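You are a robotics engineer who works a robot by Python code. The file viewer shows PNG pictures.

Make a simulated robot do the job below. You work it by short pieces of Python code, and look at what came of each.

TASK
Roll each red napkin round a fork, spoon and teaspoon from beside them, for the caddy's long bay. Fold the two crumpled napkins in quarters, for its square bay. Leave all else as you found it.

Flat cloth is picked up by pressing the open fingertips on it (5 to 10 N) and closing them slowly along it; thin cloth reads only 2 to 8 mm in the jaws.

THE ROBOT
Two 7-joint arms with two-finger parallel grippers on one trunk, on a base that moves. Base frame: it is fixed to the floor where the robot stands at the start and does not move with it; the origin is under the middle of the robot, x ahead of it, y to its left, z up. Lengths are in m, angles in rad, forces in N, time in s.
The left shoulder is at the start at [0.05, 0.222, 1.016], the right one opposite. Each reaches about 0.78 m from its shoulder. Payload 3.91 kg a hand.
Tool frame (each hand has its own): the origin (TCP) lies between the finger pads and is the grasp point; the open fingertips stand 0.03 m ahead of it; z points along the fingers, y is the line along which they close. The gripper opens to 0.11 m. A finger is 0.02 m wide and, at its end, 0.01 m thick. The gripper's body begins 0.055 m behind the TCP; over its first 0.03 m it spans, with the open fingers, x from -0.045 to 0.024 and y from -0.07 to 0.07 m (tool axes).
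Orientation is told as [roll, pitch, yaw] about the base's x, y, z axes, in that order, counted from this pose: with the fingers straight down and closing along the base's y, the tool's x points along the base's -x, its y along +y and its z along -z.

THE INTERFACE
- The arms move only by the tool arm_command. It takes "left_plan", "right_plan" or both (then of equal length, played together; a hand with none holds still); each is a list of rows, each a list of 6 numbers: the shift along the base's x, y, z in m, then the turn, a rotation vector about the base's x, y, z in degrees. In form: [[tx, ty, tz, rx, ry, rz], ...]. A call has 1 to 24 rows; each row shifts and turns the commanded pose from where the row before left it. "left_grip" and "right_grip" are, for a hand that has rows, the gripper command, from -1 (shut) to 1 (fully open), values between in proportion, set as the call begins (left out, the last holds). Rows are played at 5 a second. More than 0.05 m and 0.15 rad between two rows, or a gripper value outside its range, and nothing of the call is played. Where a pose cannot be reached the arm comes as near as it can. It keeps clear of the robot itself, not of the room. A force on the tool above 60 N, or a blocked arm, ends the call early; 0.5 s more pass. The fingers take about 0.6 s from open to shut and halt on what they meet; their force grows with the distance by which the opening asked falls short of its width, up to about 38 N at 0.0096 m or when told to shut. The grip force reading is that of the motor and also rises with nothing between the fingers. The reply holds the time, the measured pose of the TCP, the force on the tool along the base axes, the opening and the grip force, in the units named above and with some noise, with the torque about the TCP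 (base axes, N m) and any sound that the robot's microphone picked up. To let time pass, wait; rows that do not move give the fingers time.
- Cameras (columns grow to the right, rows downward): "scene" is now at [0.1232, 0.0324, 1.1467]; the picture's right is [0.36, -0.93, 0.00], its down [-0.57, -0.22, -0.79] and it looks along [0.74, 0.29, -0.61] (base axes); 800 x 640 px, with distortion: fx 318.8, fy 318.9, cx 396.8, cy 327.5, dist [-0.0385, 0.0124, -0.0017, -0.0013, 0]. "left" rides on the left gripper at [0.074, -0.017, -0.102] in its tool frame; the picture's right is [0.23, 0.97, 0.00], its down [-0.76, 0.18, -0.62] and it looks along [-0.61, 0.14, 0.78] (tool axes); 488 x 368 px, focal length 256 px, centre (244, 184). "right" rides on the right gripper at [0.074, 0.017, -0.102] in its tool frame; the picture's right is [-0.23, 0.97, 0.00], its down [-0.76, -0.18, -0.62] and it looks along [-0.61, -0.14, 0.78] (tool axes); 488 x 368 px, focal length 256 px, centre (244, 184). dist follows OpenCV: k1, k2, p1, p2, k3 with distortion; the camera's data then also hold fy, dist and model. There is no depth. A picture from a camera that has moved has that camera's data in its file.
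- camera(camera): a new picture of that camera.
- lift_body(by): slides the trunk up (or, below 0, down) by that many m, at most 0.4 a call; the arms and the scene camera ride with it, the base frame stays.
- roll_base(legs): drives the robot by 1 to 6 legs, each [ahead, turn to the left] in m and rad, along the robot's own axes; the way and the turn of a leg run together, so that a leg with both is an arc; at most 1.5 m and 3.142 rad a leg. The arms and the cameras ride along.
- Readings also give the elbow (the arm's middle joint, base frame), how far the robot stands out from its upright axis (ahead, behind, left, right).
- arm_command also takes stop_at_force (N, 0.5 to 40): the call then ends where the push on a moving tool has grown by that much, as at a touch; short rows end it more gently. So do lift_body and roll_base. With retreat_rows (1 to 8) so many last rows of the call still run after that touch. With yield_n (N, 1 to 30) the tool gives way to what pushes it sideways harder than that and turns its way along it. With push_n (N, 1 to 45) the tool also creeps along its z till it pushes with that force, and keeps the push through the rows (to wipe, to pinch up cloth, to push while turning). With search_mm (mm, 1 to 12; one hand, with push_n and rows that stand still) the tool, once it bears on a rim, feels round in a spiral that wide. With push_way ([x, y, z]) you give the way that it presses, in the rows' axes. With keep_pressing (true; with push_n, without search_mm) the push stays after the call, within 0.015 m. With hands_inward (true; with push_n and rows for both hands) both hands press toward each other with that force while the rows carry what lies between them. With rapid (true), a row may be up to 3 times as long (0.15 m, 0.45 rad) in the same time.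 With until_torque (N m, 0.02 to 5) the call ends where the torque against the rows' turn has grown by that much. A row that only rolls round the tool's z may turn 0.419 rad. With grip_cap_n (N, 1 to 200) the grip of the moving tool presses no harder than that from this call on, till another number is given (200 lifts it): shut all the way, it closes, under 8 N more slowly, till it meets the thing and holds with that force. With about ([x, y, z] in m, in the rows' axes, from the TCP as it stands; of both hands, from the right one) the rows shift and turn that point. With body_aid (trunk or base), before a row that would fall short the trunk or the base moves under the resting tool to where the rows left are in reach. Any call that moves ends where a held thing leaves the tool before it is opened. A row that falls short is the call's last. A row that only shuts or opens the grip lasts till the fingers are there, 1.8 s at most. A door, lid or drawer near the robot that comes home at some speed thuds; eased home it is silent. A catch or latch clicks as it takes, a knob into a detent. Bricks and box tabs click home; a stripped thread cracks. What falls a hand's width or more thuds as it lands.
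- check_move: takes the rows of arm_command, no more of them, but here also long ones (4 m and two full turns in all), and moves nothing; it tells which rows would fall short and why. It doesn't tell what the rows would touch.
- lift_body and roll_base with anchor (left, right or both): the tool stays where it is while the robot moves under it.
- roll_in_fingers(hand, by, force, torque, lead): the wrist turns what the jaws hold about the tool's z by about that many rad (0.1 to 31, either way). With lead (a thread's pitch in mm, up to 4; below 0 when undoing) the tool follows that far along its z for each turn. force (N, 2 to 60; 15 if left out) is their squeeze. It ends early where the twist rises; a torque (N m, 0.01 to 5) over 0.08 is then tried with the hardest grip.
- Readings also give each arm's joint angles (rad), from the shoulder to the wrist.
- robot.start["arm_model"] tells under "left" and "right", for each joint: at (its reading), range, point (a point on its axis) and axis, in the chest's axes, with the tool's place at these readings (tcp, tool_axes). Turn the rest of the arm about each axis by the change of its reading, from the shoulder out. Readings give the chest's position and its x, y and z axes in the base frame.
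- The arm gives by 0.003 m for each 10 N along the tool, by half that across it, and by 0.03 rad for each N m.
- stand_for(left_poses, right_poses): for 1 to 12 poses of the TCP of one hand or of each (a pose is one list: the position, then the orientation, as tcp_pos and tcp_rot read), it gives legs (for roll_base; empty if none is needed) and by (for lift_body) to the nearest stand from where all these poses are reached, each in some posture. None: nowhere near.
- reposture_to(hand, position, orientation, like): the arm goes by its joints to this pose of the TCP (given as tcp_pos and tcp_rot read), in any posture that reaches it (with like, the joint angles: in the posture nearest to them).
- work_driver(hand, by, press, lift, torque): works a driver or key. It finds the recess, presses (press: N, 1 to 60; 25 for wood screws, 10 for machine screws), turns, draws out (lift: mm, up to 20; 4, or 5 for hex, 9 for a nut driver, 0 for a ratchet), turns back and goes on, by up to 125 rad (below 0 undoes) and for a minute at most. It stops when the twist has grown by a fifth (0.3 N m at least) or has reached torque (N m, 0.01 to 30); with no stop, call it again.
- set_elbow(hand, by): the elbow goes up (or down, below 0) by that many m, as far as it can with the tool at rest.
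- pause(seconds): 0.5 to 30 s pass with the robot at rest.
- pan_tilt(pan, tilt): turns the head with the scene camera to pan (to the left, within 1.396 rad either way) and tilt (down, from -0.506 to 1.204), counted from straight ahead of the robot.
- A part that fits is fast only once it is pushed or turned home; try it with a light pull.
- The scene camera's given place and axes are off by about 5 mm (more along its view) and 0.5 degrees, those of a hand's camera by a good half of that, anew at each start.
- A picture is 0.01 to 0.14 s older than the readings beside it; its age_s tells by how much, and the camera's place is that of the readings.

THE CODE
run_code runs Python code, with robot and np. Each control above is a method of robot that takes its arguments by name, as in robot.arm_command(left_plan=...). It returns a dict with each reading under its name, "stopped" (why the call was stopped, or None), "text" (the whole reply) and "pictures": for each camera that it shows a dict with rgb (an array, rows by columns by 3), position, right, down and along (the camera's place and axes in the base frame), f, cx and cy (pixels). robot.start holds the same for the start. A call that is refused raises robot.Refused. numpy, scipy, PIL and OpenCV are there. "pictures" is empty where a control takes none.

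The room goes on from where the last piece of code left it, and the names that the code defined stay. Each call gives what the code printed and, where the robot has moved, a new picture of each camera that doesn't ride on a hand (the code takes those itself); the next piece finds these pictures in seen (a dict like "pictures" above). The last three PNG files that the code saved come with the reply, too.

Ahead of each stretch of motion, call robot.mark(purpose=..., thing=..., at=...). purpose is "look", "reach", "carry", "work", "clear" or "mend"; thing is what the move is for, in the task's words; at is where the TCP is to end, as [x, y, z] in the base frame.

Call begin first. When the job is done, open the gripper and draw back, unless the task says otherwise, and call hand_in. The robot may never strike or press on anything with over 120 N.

Request:
begin()

```text
The code runs in /workdir/runs/start0.
time_s: 0.0
left_tcp_pos: [0.3514, 0.2869, 0.9491]
left_tcp_rot: [-0.003, 0.003, 0.0]
left_ft_force: [0.0, 0.0, 0.0]
left_moment: [0.0, 0.0, 0.0]
left_width: 0.11
left_finger_force: 0.2
left_joint angles: [2.26, 1.19, -1.922, 2.073, 1.932, -1.71, 0.866]
left_elbow: [0.153, 0.492, 1.092]
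right_tcp_pos: [0.4027, -0.0267, 1.0047]
right_tcp_rot: [0.0, 0.0, 0.0]
right_ft_force: [0.0, 0.0, 0.0]
right_moment: [0.0, 0.0, 0.0]
right_width: 0.11
right_finger_force: 0.0
right_joint angles: [2.007, 0.312, -1.529, 1.578, -1.15, 1.738, -1.833]
right_elbow: [0.312, -0.295, 1.139]
trunk travel left (down, up): [-0.258, 0.225]
robot x, y, heading: [-0.0016, -0.0009, -0.004]
stands out: [0.45, 0.29, 0.56, 0.35]
chest position: [-0.0, -0.0, 1.0158]
chest axes: [[1.0, 0.0, 0.0], [0.0, 1.0, 0.0], [0.0, 0.0, 1.0]]
head pan, tilt: [0.372, 0.658]
at 0 s; pictures: scene
```

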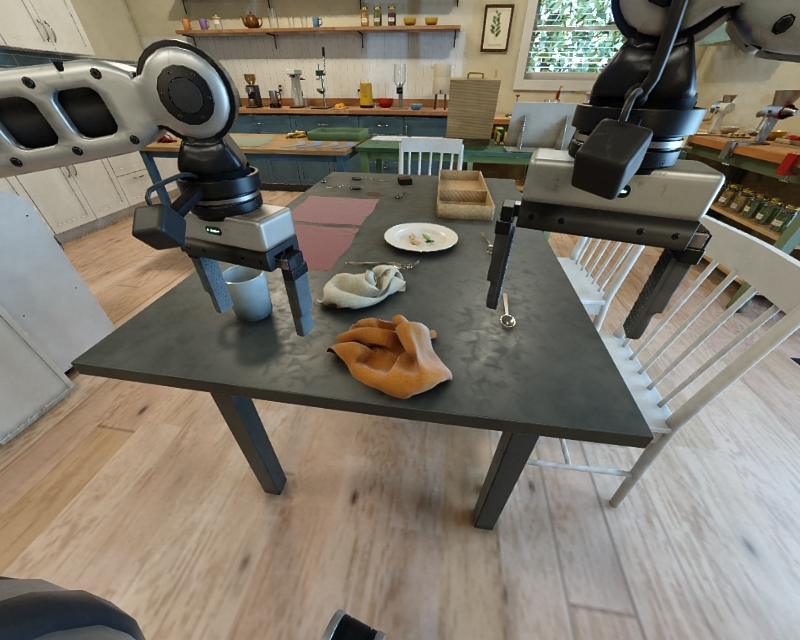

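```python
import numpy as np, cv2, json
from PIL import Image
print(robot.start.keys())
print({k:v for k,v in robot.start.items() if k not in ('pictures','text')})
for c in ['scene','left','right']:
    r=robot.camera(camera=c)
    p=r['pictures'][c]
    print({k:v for k,v in p.items() if k!='rgb'})
    im=Image.fromarray(p['rgb'])
    if c=='scene':
        im=im.crop((230,140,570,420)).resize((1360,1120),Image.LANCZOS)
    else: im=im.resize((976,736),Image.LANCZOS)
    im.save(c+'.png')
```

```text
dict_keys(['stopped', 'text', 'time_s', 'left_tcp_pos', 'left_tcp_rot', 'left_ft_force', 'left_moment', 'left_width', 'left_finger_force', 'left_joint angles', 'left_elbow', 'right_tcp_pos', 'right_tcp_rot', 'right_ft_force', 'right_moment', 'right_width', 'right_finger_force', 'right_joint angles', 'right_elbow', 'trunk travel left (down, up)', 'robot x, y, heading', 'stands out', 'chest position', 'chest axes', 'head pan, tilt', 'pictures', 'arm_model'])
{'stopped': None, 'time_s': 0.0, 'left_tcp_pos': [0.3514, 0.2869, 0.9491], 'left_tcp_rot': [-0.003, 0.003, 0.0], 'left_ft_force': [0.0, 0.0, 0.0], 'left_moment': [0.0, 0.0, 0.0], 'left_width': 0.11, 'left_finger_force': 0.2, 'left_joint angles': [2.26, 1.19, -1.922, 2.073, 1.932, -1.71, 0.866], 'left_elbow': [0.153, 0.492, 1.092], 'right_tcp_pos': [0.4027, -0.0267, 1.0047], 'right_tcp_rot': [0.0, 0.0, 0.0], 'right_ft_force': [0.0, 0.0, 0.0], 'right_moment': [0.0, 0.0, 0.0], 'right_width': 0.11, 'right_finger_force': 0.0, 'right_joint angles': [2.007, 0.312, -1.529, 1.578, -1.15, 1.738, -1.833], 'right_elbow': [0.312, -0.295, 1.139], 'trunk travel left (down, up)': [-0.258, 0.225], 'robot x, y, heading': [-0.0016, -0.0009, -0.004], 'stands out': [0.45, 0.29, 0.56, 0.35], 'chest position': [-0.0, -0.0, 1.0158], 'chest axes':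 [[1.0, 0.0, 0.0], [0.0, 1.0, 0.0], [0.0, 0.0, 1.0]], 'head pan, tilt': [0.372, 0.658], 'arm_model': {'left': {'at': [2.2595, 1.18997, -1.92091, 2.07328, 1.93278, -1.71042, 0.86533], 'range': [[-1.15192, 2.96706], [-0.40143, 2.56563], [-2.56563, 2.56563], [0.03491, 2.51327], [-2.86234, 2.86234], [-2.00713, 2.00713], [-3.00197, 3.00197]], 'point': [[0.05, 0.1578, 0.0], [0.05, 0.2222, 0.0], [0.0756, 0.3051, 0.0211], [0.1532, 0.4915, 0.0761], [0.2261, 0.435, 0.0959], [0.352, 0.2876, 0.1233], [0.3518, 0.2874, 0.0683]], 'axis': [[0.0, -1.0, 0.0], [-0.6356, 0.0, 0.772], [-0.2869, -0.9284, -0.2362], [0.3513, 0.1275, -0.9276], [-0.6428, 0.7531, -0.1399], [-0.761, -0.6487, 0.0044], [0.0029, 0.0034, 1.0]], 'slides': [False, False, False, False, False, False, False], 'tcp': [0.3514, 0.2869, -0.0667], 'tool_axes': [[-1.0, -0.0005, 0.0029], [-0.0005, 1.0, -0.0034], [-0.0029, -0.0034, -1.0]]}, 'right': {'at': [2.0073, 0.31311, -1.52838, 1.5769, -1.14965, 1.73765, -1.83294], 'range': [[-1.15192, 2.96706], [-0.40143, 2.56563], [-2.56563, 2.56563], [0.03491, 2.51327], [-2.86234, 2.86234], [-2.00713, 2.00713], [-3.00197, 3.00197]], 'point': [[0.05, -0.1578, 0.0], [0.05, -0.2222, 0.0], [0.127, -0.2497, 0.0359], [0.3118, -0.2949, 0.123], [0.3527, -0.2132, 0.1464], [0.4027, -0.0266, 0.1789], [0.4027, -0.0267, 0.1239]], 'axis': [[0.0, -1.0, 0.0], [0.4227, 0.0, -0.9063], [0.8622, -0.308, 0.4022], [-0.4341, -0.0403, 0.8999], [0.2557, 0.9524, 0.166], [-0.9658, 0.2593, -0.0001], [0.0, -0.0001, -1.0]], 'slides': [False, False, False, False, False, False, False], 'tcp': [0.4027, -0.0267, -0.0111], 'tool_axes': [[-1.0, 0.0002, 0.0], [0.0002, 1.0, -0.0001], [0.0, -0.0001, -1.0]]}}}
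{'position': array([0.1232, 0.0324, 1.1467]), 'right': array([ 0.3632, -0.9317,  0.    ]), 'down': array([-0.5703, -0.2223, -0.7908]), 'along': array([ 0.7368,  0.2872, -0.6121]), 'f': 318.8, 'cx': 396.8, 'cy': 327.5, 'fy': 318.9, 'dist': array([-0.0385,  0.0124, -0.0017, -0.0013,  0.    ]), 'model': 'radial', 'age_s': 0.11}
{'position': array([0.278 , 0.2687, 1.0514]), 'right': array([-0.2291,  0.9734, -0.0036]), 'down': array([0.7622, 0.1817, 0.6213]), 'along': array([ 0.6054,  0.1396, -0.7836]), 'f': 256.1, 'cx': 244.0, 'cy': 184.0, 'age_s': 0.076}
{'position': array([ 0.3292, -0.0091,  1.1079]), 'right': array([ 2.259e-01,  9.741e-01, -4.000e-04]), 'down': array([ 0.761 , -0.1763,  0.6243]), 'along': array([ 0.6081, -0.1413, -0.7812]), 'f': 256.1, 'cx': 244.0, 'cy': 184.0, 'age_s': 0.1}
at 0 s; pictures: scene.png, left.png, right.png
```

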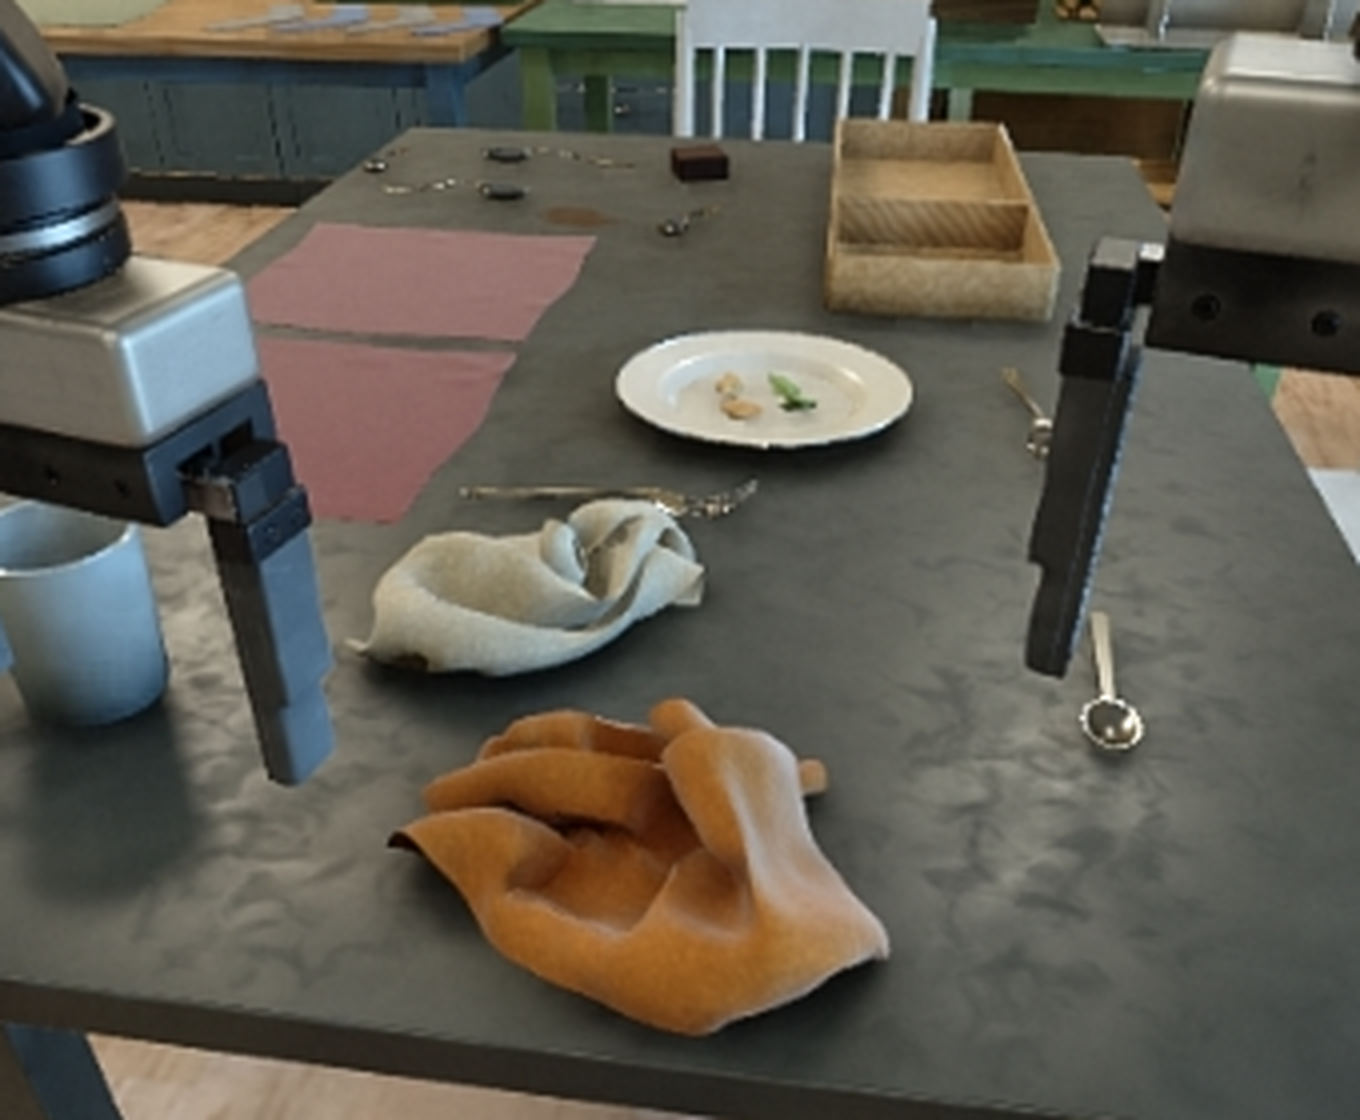

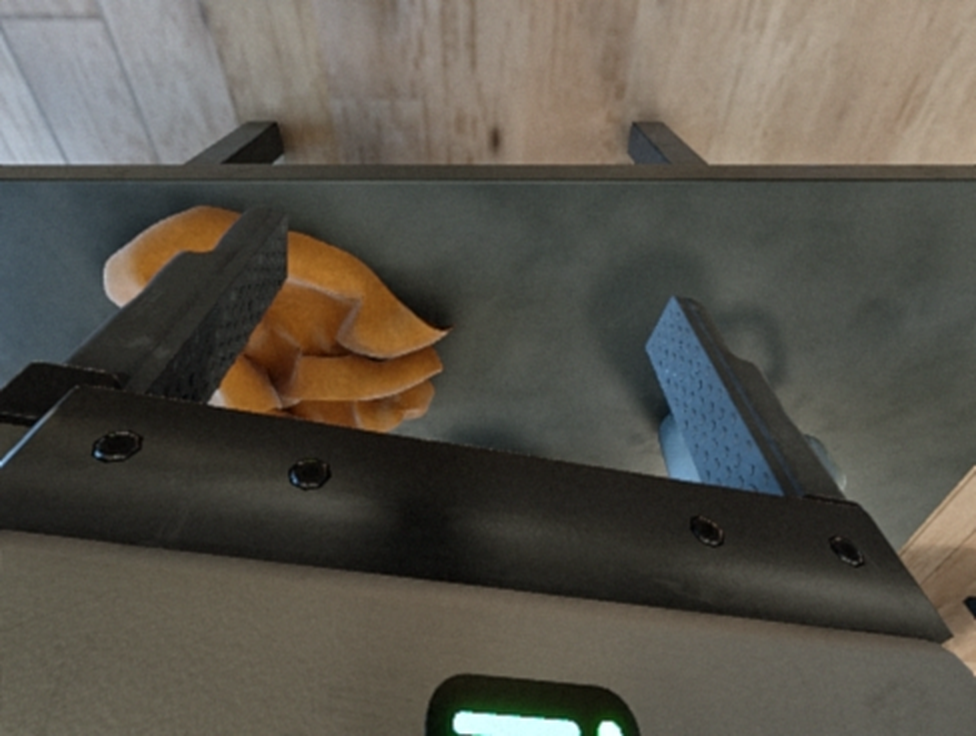

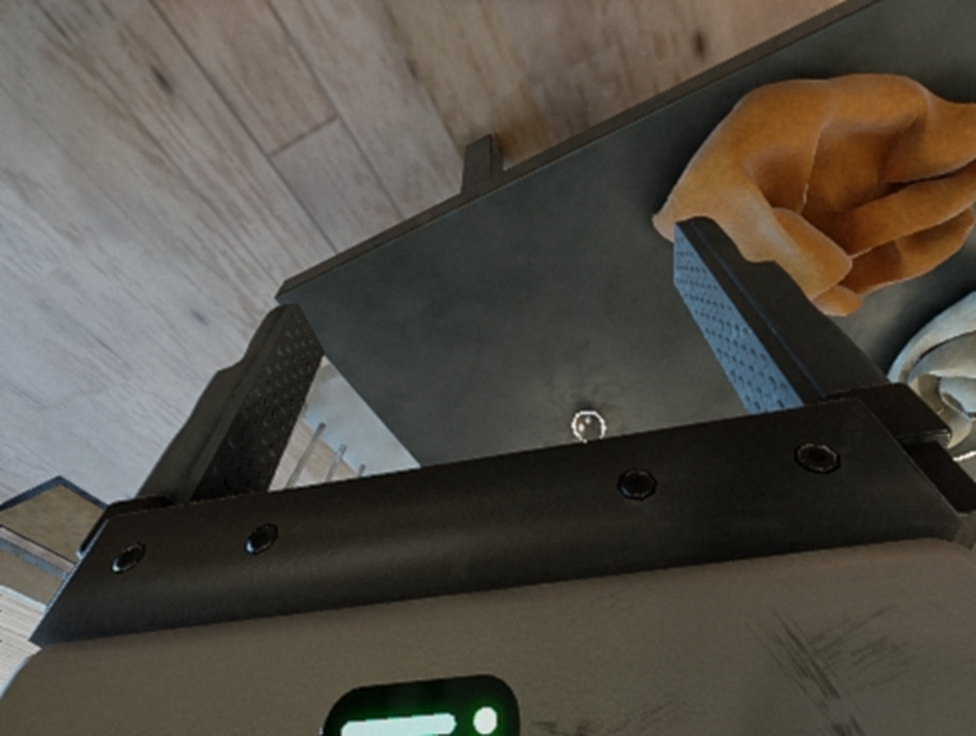

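```python
from scipy.spatial.transform import Rotation as Rot
from PIL import ImageDraw
def Kof(p):
    return np.array([[p['f'],0,p['cx']],[0,p.get('fy',p['f']),p['cy']],[0,0,1.]])
def Dof(p):
    return np.array(p.get('dist',np.zeros(5)),float)
def Rof(p):
    R=np.array([p['right'],p['down'],p['along']],float)
    u,s,vt=np.linalg.svd(R); return u@vt
def ray(p,u,v):
    xy=cv2.undistortPoints(np.array([[[u,v]]],float),Kof(p),Dof(p))[0,0]
    d=Rof(p).T@np.array([xy[0],xy[1],1.]); return np.array(p['position'],float),d/np.linalg.norm(d)
def onz(p,u,v,z):
    o,d=ray(p,u,v); return o+d*(z-o[2])/d[2]
def proj(p,X):
    X=np.atleast_2d(np.array(X,float)); Xc=(X-np.array(p['position']))@Rof(p).T
    x=Xc[:,0]/Xc[:,2]; y=Xc[:,1]/Xc[:,2]; k1,k2,p1,p2,k3=Dof(p); r2=x*x+y*y
    rad=1+k1*r2+k2*r2**2+k3*r2**3
    xd=x*rad+2*p1*x*y+p2*(r2+2*x*x); yd=y*rad+p1*(r2+2*y*y)+2*p2*x*y
    K=Kof(p); uv=np.stack([K[0,0]*xd+K[0,2],K[1,1]*yd+K[1,2]],1); uv[Xc[:,2]<=0.01]=-1e4
    return uv
def tri(*obs):
    A=np.zeros((3,3)); b=np.zeros(3); rs=[]
    for p,u,v in obs:
        o,d=ray(p,u,v); M=np.eye(3)-np.outer(d,d); A+=M; b+=M@o; rs.append((o,M))
    X=np.linalg.solve(A,b); return X,[round(float(np.linalg.norm(M@(X-o))),4) for o,M in rs]
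def snap(c):
    return robot.camera(camera=c)['pictures'][c]
def crop(p,box,s,name,grid=20):
    im=Image.fromarray(p['rgb']).crop(box); im=im.resize((int(im.width*s),int(im.height*s)),Image.BICUBIC)
    if grid:
        d=ImageDraw.Draw(im)
        for u in range((box[0]//grid+1)*grid,box[2],grid):
            x=(u+.5-box[0])*s; d.line([(x,0),(x,8)],fill=(255,255,0)); d.text((x+2,8),str(u),fill=(255,255,0))
        for v in range((box[1]//grid+1)*grid,box[3],grid):
            y=(v+.5-box[1])*s; d.line([(0,y),(8,y)],fill=(255,255,0)); d.text((10,y-5),str(v),fill=(255,255,0))
    im.save(name); return im
S0=snap('scene'); L0=snap('left'); R0=snap('right')
print(tri((S0,653.5,437),(R0,139.5,147.5)))
print(tri((S0,508,321.5),(R0,294,213)))
print(tri((S0,327.5,350.5),(L0,225,164)))
print(tri((S0,451.5,378),(R0,326.5,110)))
crop(S0,(600,380,700,480),8,'a.png'); crop(R0,(100,100,200,200),8,'b.png')
```

```text
(array([ 0.49818731, -0.22120315,  0.74675328]), [0.001, 0.001])
(array([0.69956752, 0.00717527, 0.75240765]), [0.0019, 0.0019])
(array([0.45422761, 0.2858012 , 0.78895857]), [0.0012, 0.0012])
(array([0.50199051, 0.07782117, 0.75031147]), [0.0038, 0.0038])
at 0 s; pictures: a.png, b.png
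```

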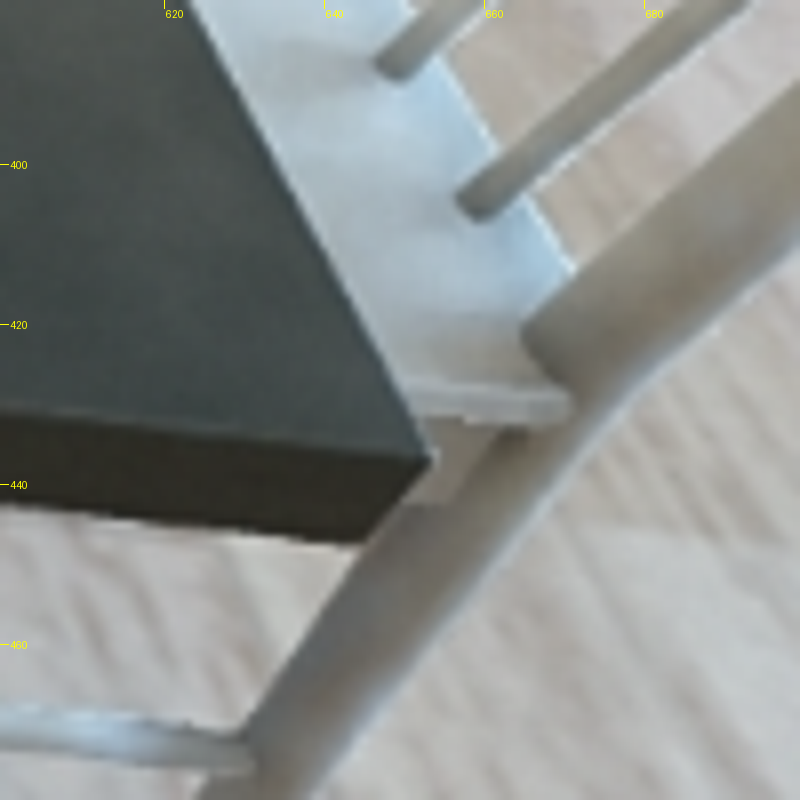

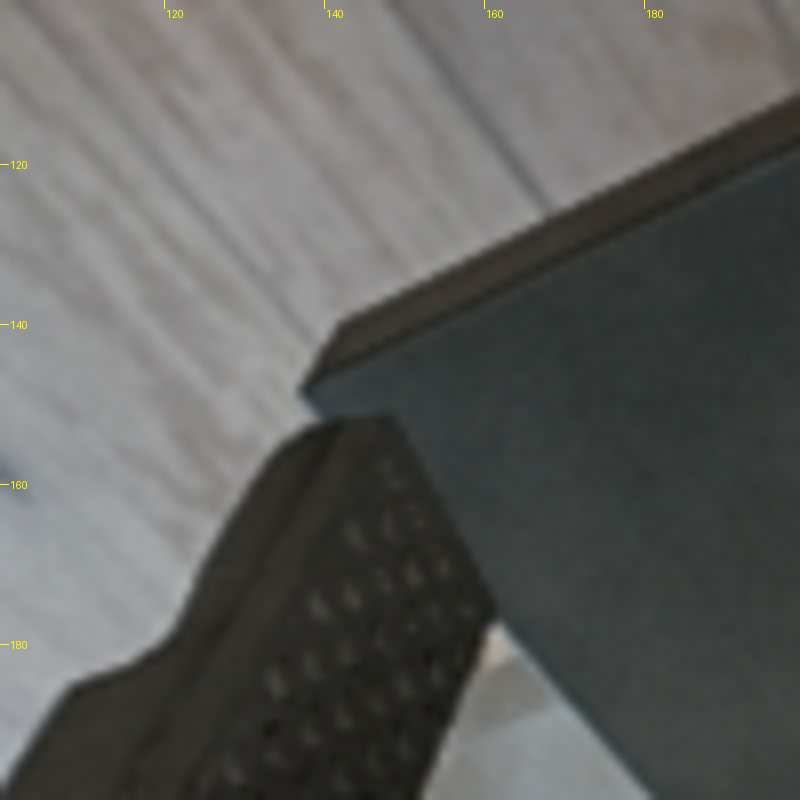

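```python
ZT=0.75
def topview(p,x0,x1,y0,y1,res=0.002,z=None,name='top.png',step=0.1,origin=(0,0),ang=0.0,marks=None,gain=1.0):
    # picture: up = +x (local), left = +y (local)
    z=ZT if z is None else z
    xs=np.arange(x1,x0,-res); ys=np.arange(y1,y0,-res)
    Xl,Yl=np.meshgrid(xs,ys,indexing='ij'); c,s=np.cos(ang),np.sin(ang)
    X=origin[0]+c*Xl-s*Yl; Y=origin[1]+s*Xl+c*Yl
    uv=proj(p,np.stack([X.ravel(),Y.ravel(),np.full(X.size,z)],1)).reshape(X.shape+(2,)).astype(np.float32)
    img=cv2.remap(np.ascontiguousarray(p['rgb']),uv[...,0],uv[...,1],cv2.INTER_CUBIC)
    if gain!=1: img=np.clip(img*gain,0,255).astype(np.uint8)
    im=Image.fromarray(img); d=ImageDraw.Draw(im,'RGBA')
    if step:
        for x in np.arange(np.ceil(x0/step)*step,x1,step):
            r=(x1-x)/res; d.line([(0,r),(im.width,r)],fill=(255,255,0,60)); d.text((2,r),'%.2f'%x,fill=(255,255,0,255))
        for y in np.arange(np.ceil(y0/step)*step,y1,step):
            q=(y1-y)/res; d.line([(q,0),(q,im.height)],fill=(255,255,0,60)); d.text((q+2,2),'%.2f'%y,fill=(255,255,0,255))
    for m in (marks or []):
        r=(x1-m[0])/res; q=(y1-m[1])/res; d.ellipse([q-3,r-3,q+3,r+3],outline=(0,255,255,255))
    if name: im.save(name)
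    return im
topview(S0,0.1,2.3,-0.6,1.4,0.002)
for n,uv in dict(nr=(653.5,437),nl=(72,362),fl=(332,172),fr=(514,179.5)).items(): print(n,onz(S0,*uv,ZT))
crop(S0,(280,160,530,290),6,'a.png')
```

```text
nr [ 0.49478012 -0.21800129  0.75      ]
nl [0.28916234 0.73058136 0.75      ]
fl [1.79320442 1.07223446 0.75      ]
fr [1.99669056 0.10551951 0.75      ]
at 0 s; pictures: top.png, a.png
```

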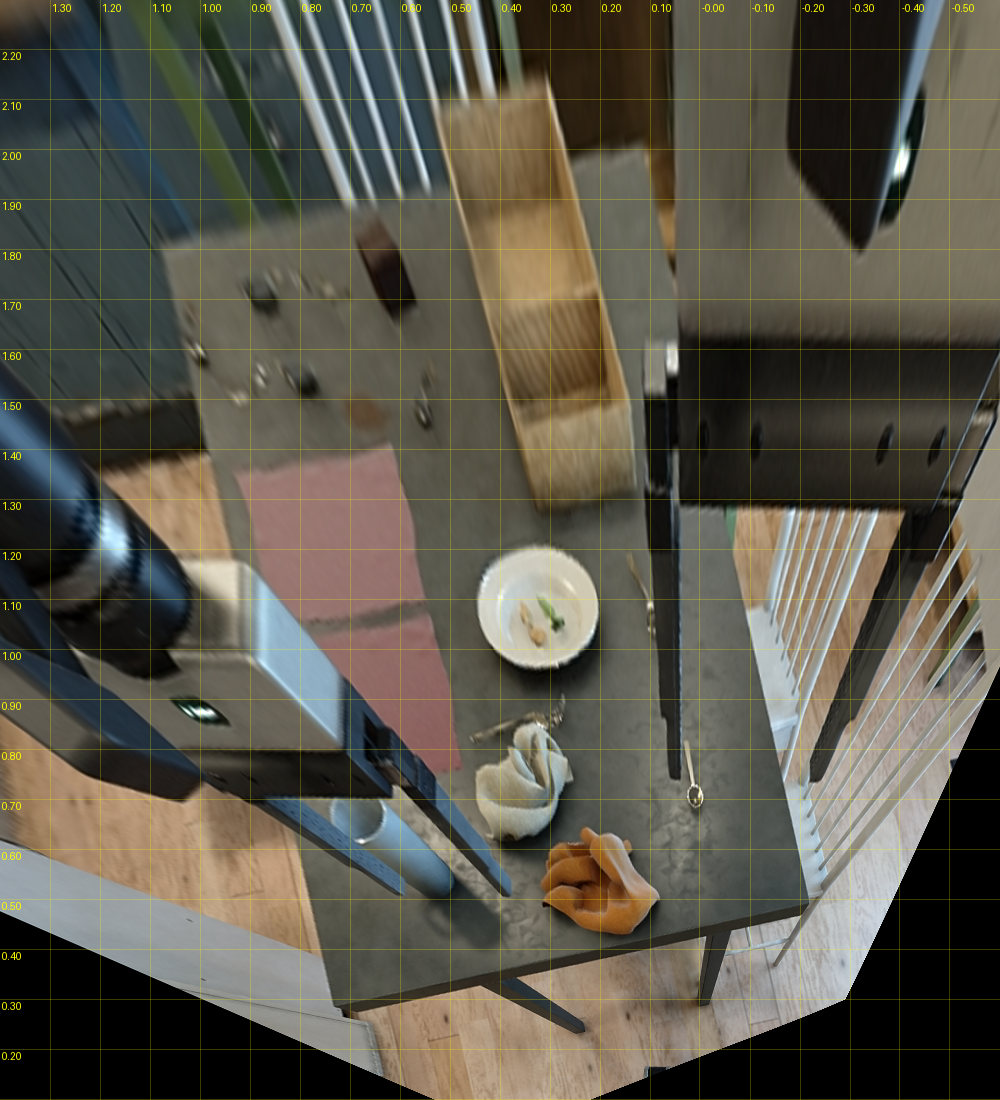

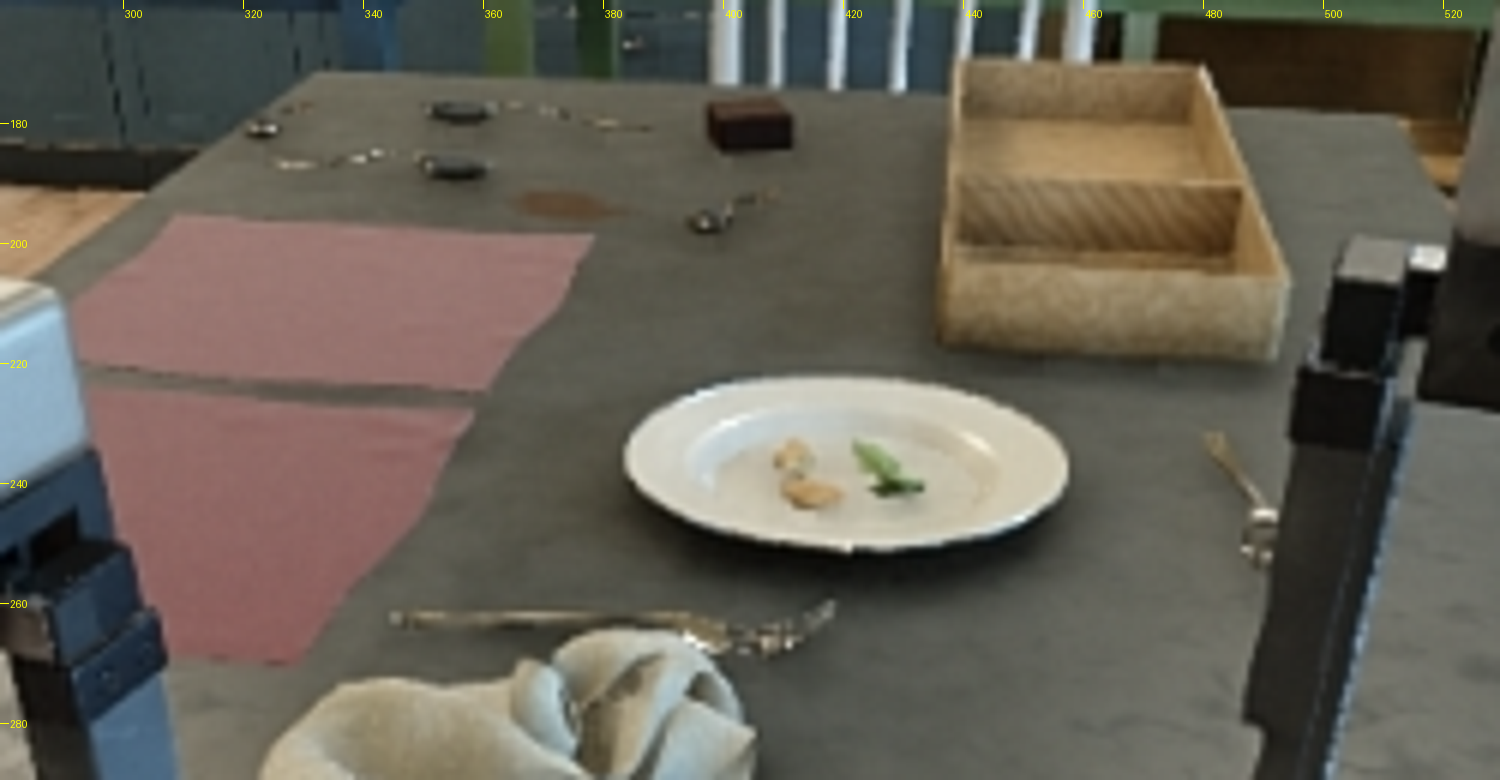

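```python
robot.mark(purpose='look',thing='floor beside the table, way to the red napkins',at=[0.351,0.287,0.949])
r=robot.pan_tilt(pan=1.1,tilt=0.658)
print(r['text'])
S1=snap('scene')
topview(S1,-1.0,3.0,-0.6,3.4,0.004,z=0.0,step=0.25)
```

```text
time_s: 1.5
left_tcp_pos: [0.3514, 0.2869, 0.9491]
left_tcp_rot: [-0.003, 0.003, 0.0]
left_ft_force: [-0.1, 0.0, -0.1]
left_moment: [-0.01, 0.0, 0.0]
left_width: 0.11
left_finger_force: 0.1
left_joint angles: [2.26, 1.19, -1.922, 2.073, 1.932, -1.71, 0.866]
left_elbow: [0.153, 0.492, 1.092]
right_tcp_pos: [0.4028, -0.0267, 1.0047]
right_tcp_rot: [0.0, 0.0, 0.0]
right_ft_force: [0.0, 0.0, -0.1]
right_moment: [0.0, 0.0, 0.01]
right_width: 0.11
right_finger_force: 0.1
right_joint angles: [2.007, 0.312, -1.529, 1.576, -1.15, 1.738, -1.833]
right_elbow: [0.312, -0.295, 1.139]
trunk travel left (down, up): [-0.258, 0.225]
robot x, y, heading: [-0.0016, -0.0009, -0.004]
stands out: [0.45, 0.29, 0.56, 0.35]
chest position: [-0.0, -0.0, 1.0158]
chest axes: [[1.0, 0.0, 0.0], [0.0, 1.0, 0.0], [0.0, 0.0, 1.0]]
head pan, tilt: [1.1, 0.66]
at 1 s; pictures: scene, top.png
```

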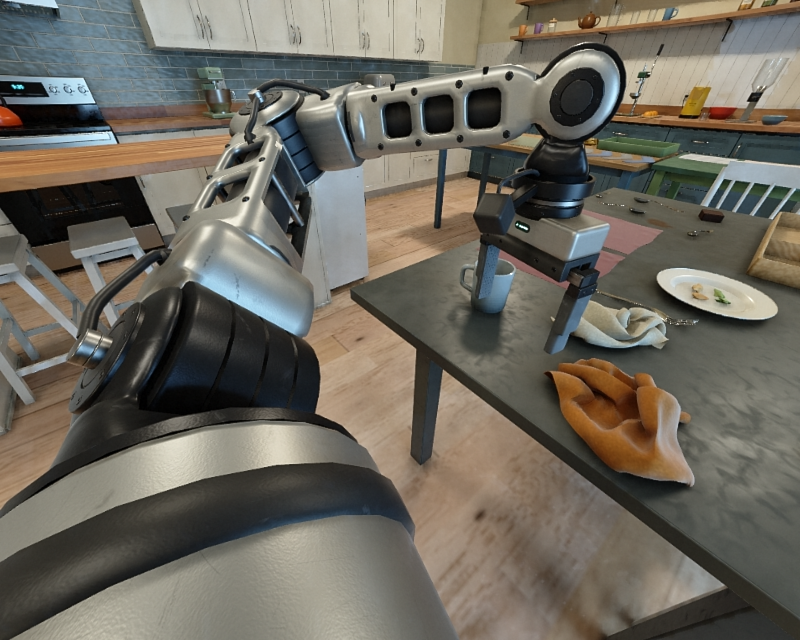

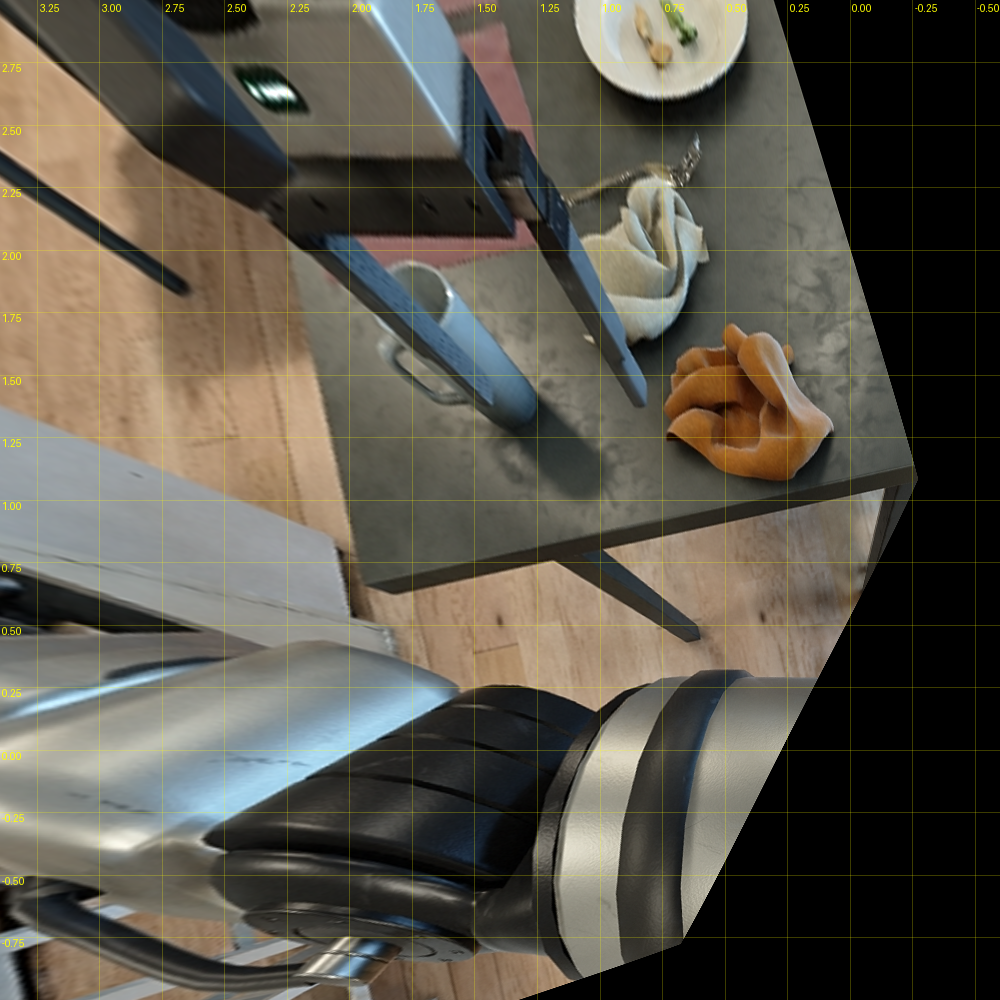

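```python
crop(S1,(0,100,520,480),3,'a.png')
for n,uv,z in [('isl corner',(331,303),0),('isl c2',(367,277),0),('leg',(438,228),0),('ctr',(0,190),0.9),('ctr2',(212,165),0.9),('stool foot',(28,404),0),('stool f2',(6,432),0),('tleg',(420,463),0),('stool seat',(140,243),0.6),('stool seat',(75,258),0.6)]:
    print(n,onz(S1,*uv,z).round(3))
```

```text
isl corner [0.488 1.826 0.   ]
isl c2 [0.833 2.042 0.   ]
leg [1.845 2.645 0.   ]
ctr [-0.527  1.494  0.9  ]
ctr2 [0.054 1.597 0.9  ]
stool foot [-1.009  1.649  0.   ]
stool f2 [-1.035  1.498  0.   ]
tleg [0.448 0.606 0.   ]
stool seat [-0.326  1.752  0.6  ]
stool seat [-0.545  1.698  0.6  ]
at 1 s; pictures: a.png
```

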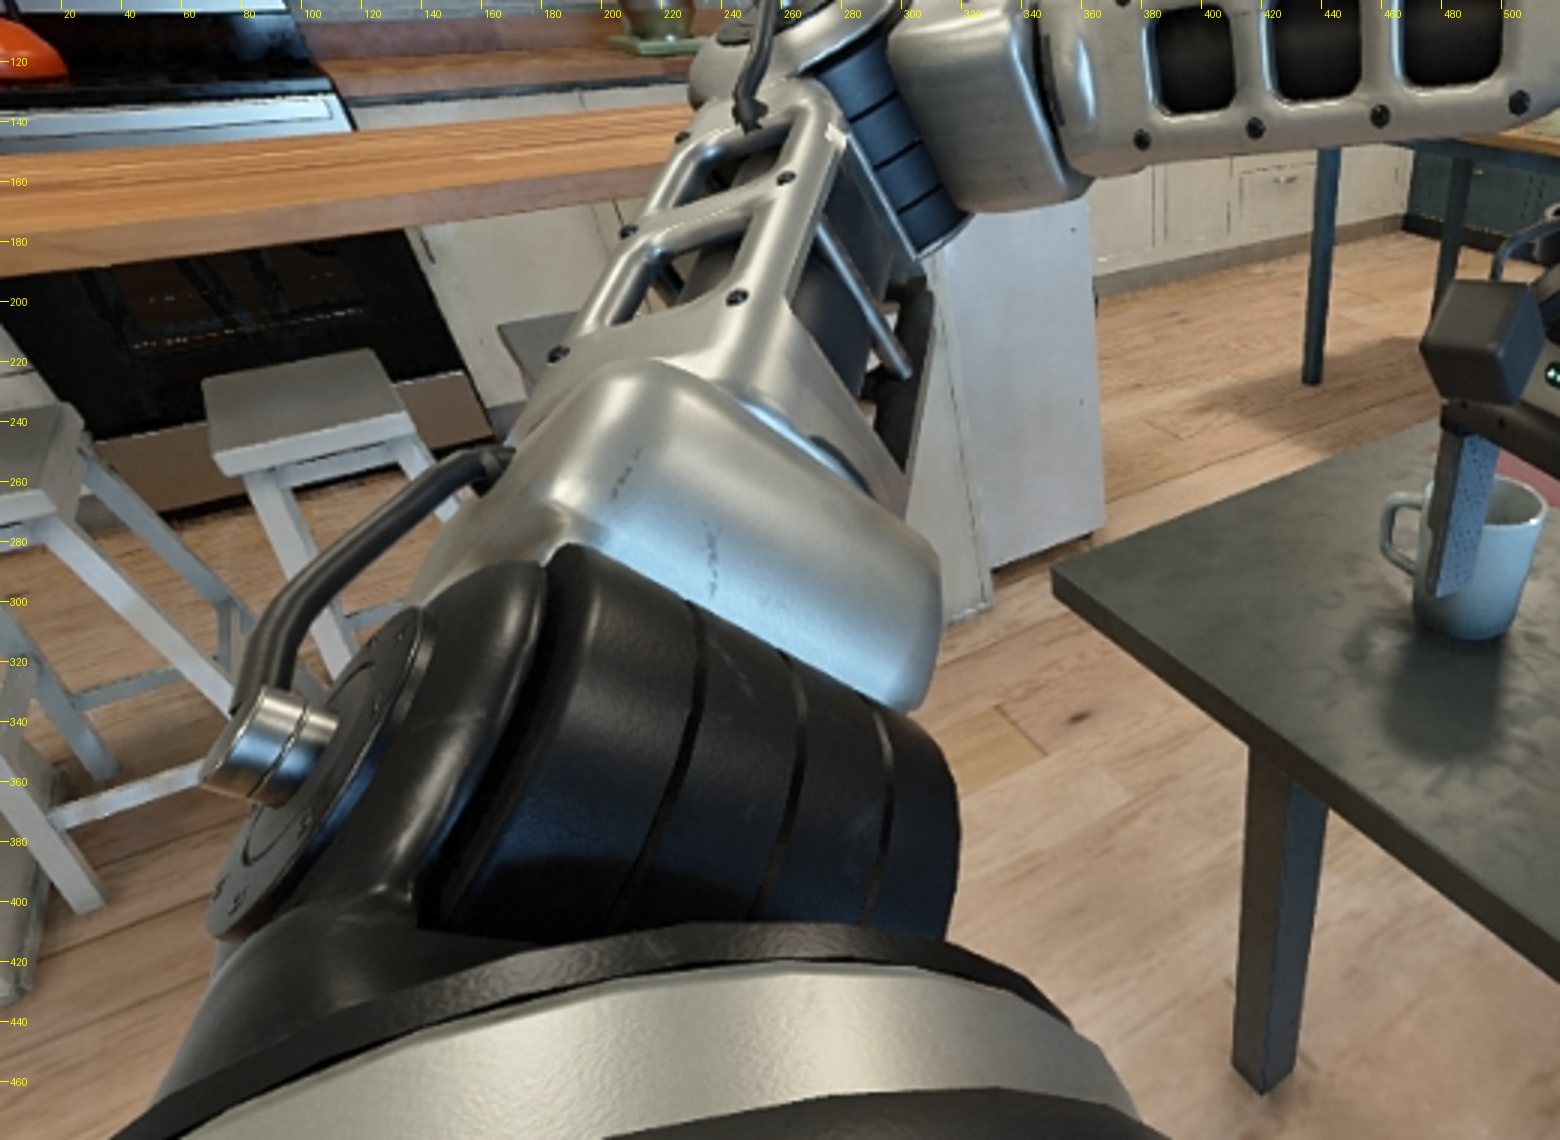

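```python
AM=robot.start['arm_model']
RD=np.diag([-1.,1,-1])
def R_from_rpy(rpy): return Rot.from_euler('xyz',rpy).as_matrix()@RD
def rpy_from_R(R): return Rot.from_matrix(R@RD.T).as_euler('xyz')
def fk(hand,q,allpts=False):
    m=AM[hand]; R=np.eye(3); t=np.zeros(3); pts=[]; axs=[]
    for i in range(7):
        a=np.array(m['axis'][i]); a=a/np.linalg.norm(a); p=np.array(m['point'][i])
        pts.append(R@p+t); axs.append(R@a)
        Ri=Rot.from_rotvec(a*(q[i]-m['at'][i])).as_matrix()
        t=R@(p-Ri@p)+t; R=R@Ri
    P=R@np.array(m['tcp'])+t; Rt=R@np.array(m['tool_axes']).T
    return (P,Rt,np.array(pts),np.array(axs)) if allpts else (P,Rt)
for h in ['left','right']:
    P,Rt,pts,axs=fk(h,np.zeros(7),True); print(h,P.round(3)); print(Rt.round(2)); print(pts.round(3)); print(axs.round(2))
# table frame
c=[onz(S0,653.5,437,ZT),onz(S0,72,362,ZT),onz(S0,332,172,ZT),onz(S0,514,179.5,ZT),onz(S1,351,290,ZT)]
print(np.round(c,3))
TA=0.215; TO=np.array([0.495,-0.218])
def T2B(u,v,z=None):
    c,s=np.cos(TA),np.sin(TA); xy=TO+np.array([c*u-s*v,s*u+c*v]); return xy if z is None else np.array([xy[0],xy[1],z])
def B2T(P):
    c,s=np.cos(TA),np.sin(TA); d=np.array(P[:2])-TO; o=[c*d[0]+s*d[1],-s*d[0]+c*d[1]]
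    return np.array(o+list(P[2:]))
for k in c: print(B2T(k).round(3))
topview(S0,-0.1,1.7,-0.2,1.2,0.0015,origin=TO,ang=TA)
```

```text
left [ 0.05   0.222 -0.776]
[[-1. -0.  0.]
 [-0.  1.  0.]
 [-0.  0. -1.]]
[[ 0.05   0.158  0.   ]
 [ 0.05   0.222  0.   ]
 [ 0.05   0.222 -0.089]
 [ 0.07   0.222 -0.298]
 [ 0.05   0.222 -0.39 ]
 [ 0.05   0.222 -0.586]
 [ 0.05   0.222 -0.641]]
[[ 0. -1.  0.]
 [ 1.  0.  0.]
 [-0. -0.  1.]
 [ 0. -1. -0.]
 [-0. -0.  1.]
 [ 0. -1. -0.]
 [-0. -0.  1.]]
right [ 0.05  -0.222 -0.776]
[[-1. -0. -0.]
 [-0.  1.  0.]
 [ 0.  0. -1.]]
[[ 0.05  -0.158  0.   ]
 [ 0.05  -0.222  0.   ]
 [ 0.05  -0.222 -0.089]
 [ 0.07  -0.222 -0.298]
 [ 0.05  -0.222 -0.39 ]
 [ 0.05  -0.222 -0.586]
 [ 0.05  -0.222 -0.641]]
[[ 0. -1.  0.]
 [-1.  0.  0.]
 [-0.  0. -1.]
 [ 0. -1. -0.]
 [-0.  0. -1.]
 [ 0. -1. -0.]
 [-0.  0. -1.]]
[[ 0.495 -0.218  0.75 ]
 [ 0.289  0.731  0.75 ]
 [ 1.793  1.072  0.75 ]
 [ 1.997  0.106  0.75 ]
 [ 0.282  0.717  0.75 ]]
[-0.    0.    0.75]
[0.001 0.971 0.75 ]
[1.544 0.984 0.75 ]
[ 1.536 -0.004  0.75 ]
[-0.009  0.959  0.75 ]
at 1 s; pictures: top.png
```

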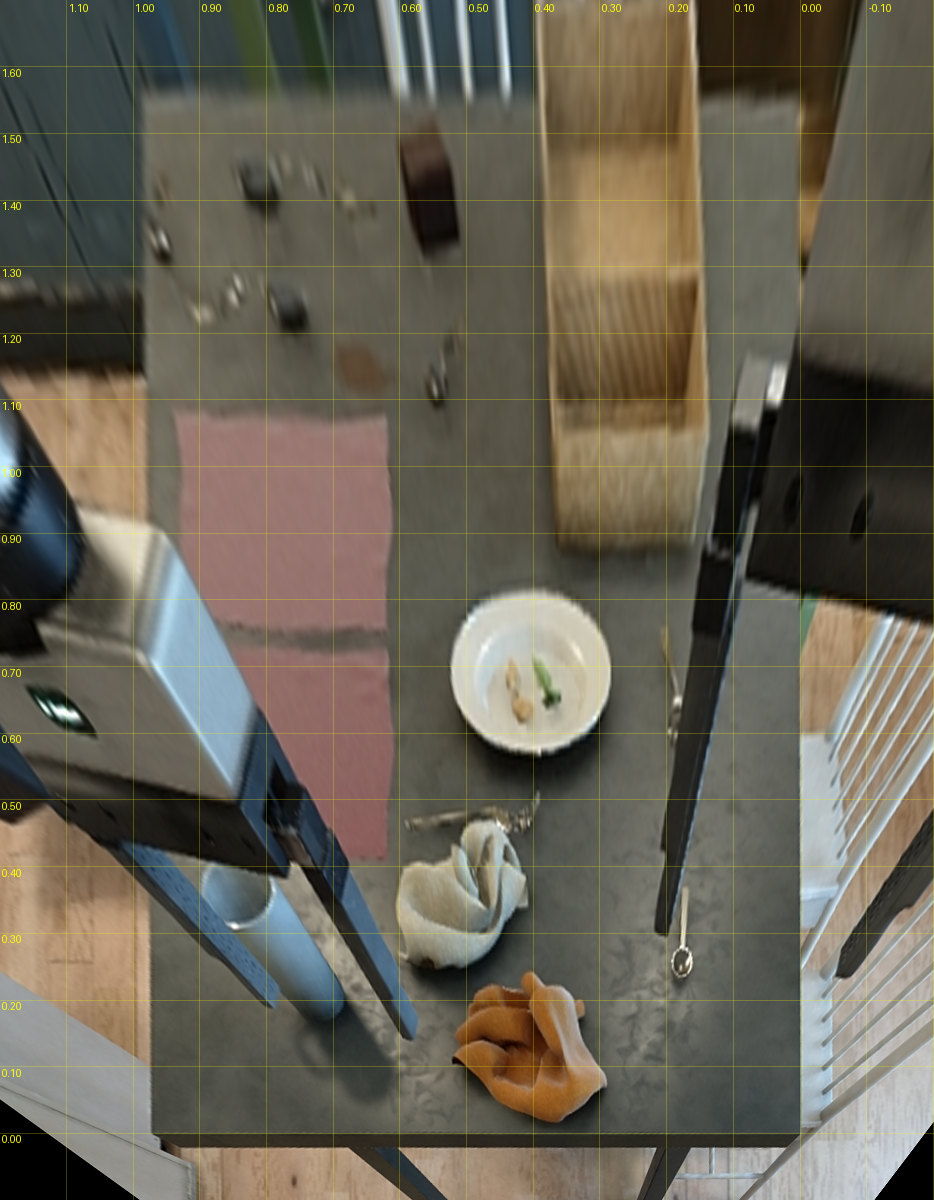

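```python
ST={}
def upd(r):
    ST.update({k:v for k,v in r.items() if k not in('pictures',)}); return r
upd(r)
def pose(h): return np.array(ST[h+'_tcp_pos'],float),R_from_rpy(ST[h+'_tcp_rot'])
def brief(r=None):
    r=r or ST
    if r.get('stopped'): print('STOPPED:',r['stopped'])
    for h in ['left','right']:
        P=B2T(r[h+'_tcp_pos']); R=Rot.from_euler('z',-TA).as_matrix()@R_from_rpy(r[h+'_tcp_rot'])
        print(h[0].upper(),'T',P.round(4),'z',R[:,2].round(2),'y',R[:,1].round(2),'F',r[h+'_ft_force'],'w',r[h+'_width'],'g',r[h+'_finger_force'],'q',np.round(r[h+'_joint angles'],2).tolist())
    x,y,a=r['robot x, y, heading']; print('base T',B2T([x,y]).round(3),round(a-TA,3),'chest z',r['chest position'][2],'t',r['time_s'])
    known=set(robot.start.keys())
    for line in r.get('text','').split('\n'):
        if line.split(':')[0] not in known and line.strip(): print('  >',line)
def seg_rows(P0,R0,P1,R1,n,ease=False):
    s=np.linspace(0,1,n+1)
    if ease and n>2: s=0.5*s+0.5*(3*s**2-2*s**3)
    rv=Rot.from_matrix(R1@R0.T).as_rotvec()
    return [list((P1-P0)*d)+list(np.degrees(rv)*d) for d in np.diff(s)]
def nrows(P0,R0,P1,R1,step,astep):
    return max(1,int(np.ceil(max(np.linalg.norm(P1-P0)/step,np.linalg.norm(Rot.from_matrix(R1@R0.T).as_rotvec())/astep)-1e-6)))
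def plan(wps,step=0.04,astep=0.13):
    # wps: dict hand -> list of (P,R); same count for both hands
    cur={h:pose(h) for h in wps}; rows={h:[] for h in wps}
    for i in range(len(list(wps.values())[0])):
        st=step[i] if isinstance(step,(list,tuple)) else step
        n=max(nrows(*cur[h],*wps[h][i],st,astep) for h in wps)
        for h in wps:
            rows[h]+=seg_rows(*cur[h],*wps[h][i],n); cur[h]=wps[h][i]
    return rows
def play(rows,grips={},**kw):
    n=len(list(rows.values())[0]); r=None
    k=int(np.ceil(n/24)); size=int(np.ceil(n/k))
    for i in range(0,n,size):
        a={h+'_plan':[[float(x) for x in row] for row in rows[h][i:i+size]] for h in rows}
        if i==0: a.update({h+'_grip':float(g) for h,g in grips.items()})
        r=upd(robot.arm_command(**a,**kw))
        if r['stopped']: break
    return r
def chk(rows):
    n=len(list(rows.values())[0])
    return robot.check_move(**{h+'_plan':[[float(x) for x in row] for row in rows[h][:24]] for h in rows})
robot.mark(purpose='look',thing='cutlery and napkins on the table',at=[0.27,0.30,0.99])
upd(robot.lift_body(by=0.2))
wp={'left':[(np.array([0.27,0.30,0.99]),R_from_rpy([0,0,0]))],'right':[(np.array([0.27,-0.30,0.99]),R_from_rpy([0,0,0]))]}
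rows=plan(wp); c=chk(rows); print(c['text'])
```

```text
every row is in reach
at 5 s; pictures: scene
```

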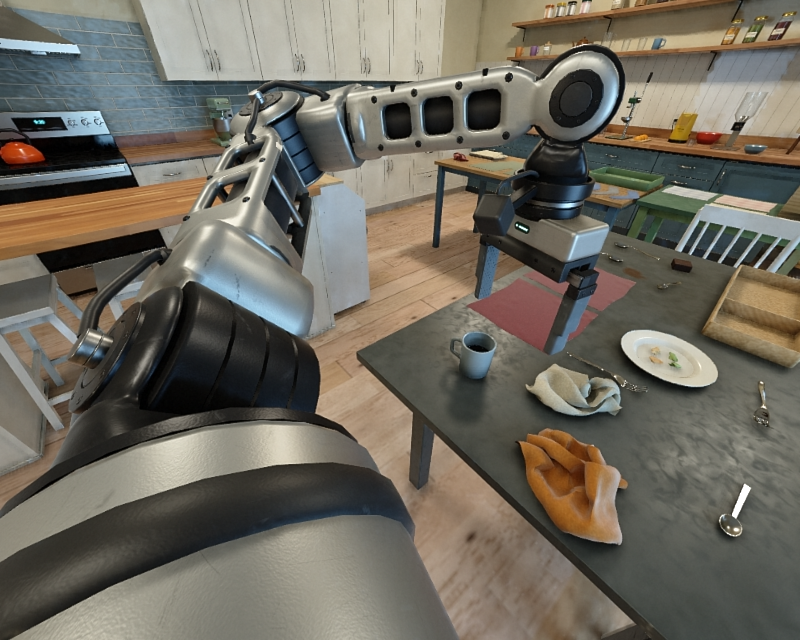

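```python
S2=snap('scene')
r=play(rows); brief()
upd(robot.pan_tilt(pan=0.35,tilt=0.66))
S3=snap('scene')
topview(S3,-0.1,1.7,-0.2,1.2,0.0015,origin=TO,ang=TA)
crop(S3,(240,190,560,440),4.5,'a.png')
```

```text
L T [-0.1094  0.554   0.9914] z [-0. -0. -1.] y [ 0.21  0.98 -0.  ] F [0.1, 0.1, 0.1] w 0.11 g 0.0 q [1.94, 1.52, -2.1, 2.45, 1.46, -1.45, 0.94]
R T [-0.2386 -0.0318  0.9905] z [ 0.  0. -1.] y [0.21 0.98 0.  ] F [1.3, -0.2, 2.1] w 0.11 g 0.1 q [1.62, 1.53, -1.78, 2.46, -1.7, 1.46, -2.21]
base T [-0.439  0.318] -0.219 chest z 1.2164 t 7.1
  > left joints allow a turn about the tool's z of: [3.84, -1.92]
  > right joints allow a turn about the tool's z of: [5.061, -0.698]
at 9 s; pictures: scene, top.png, a.png
```

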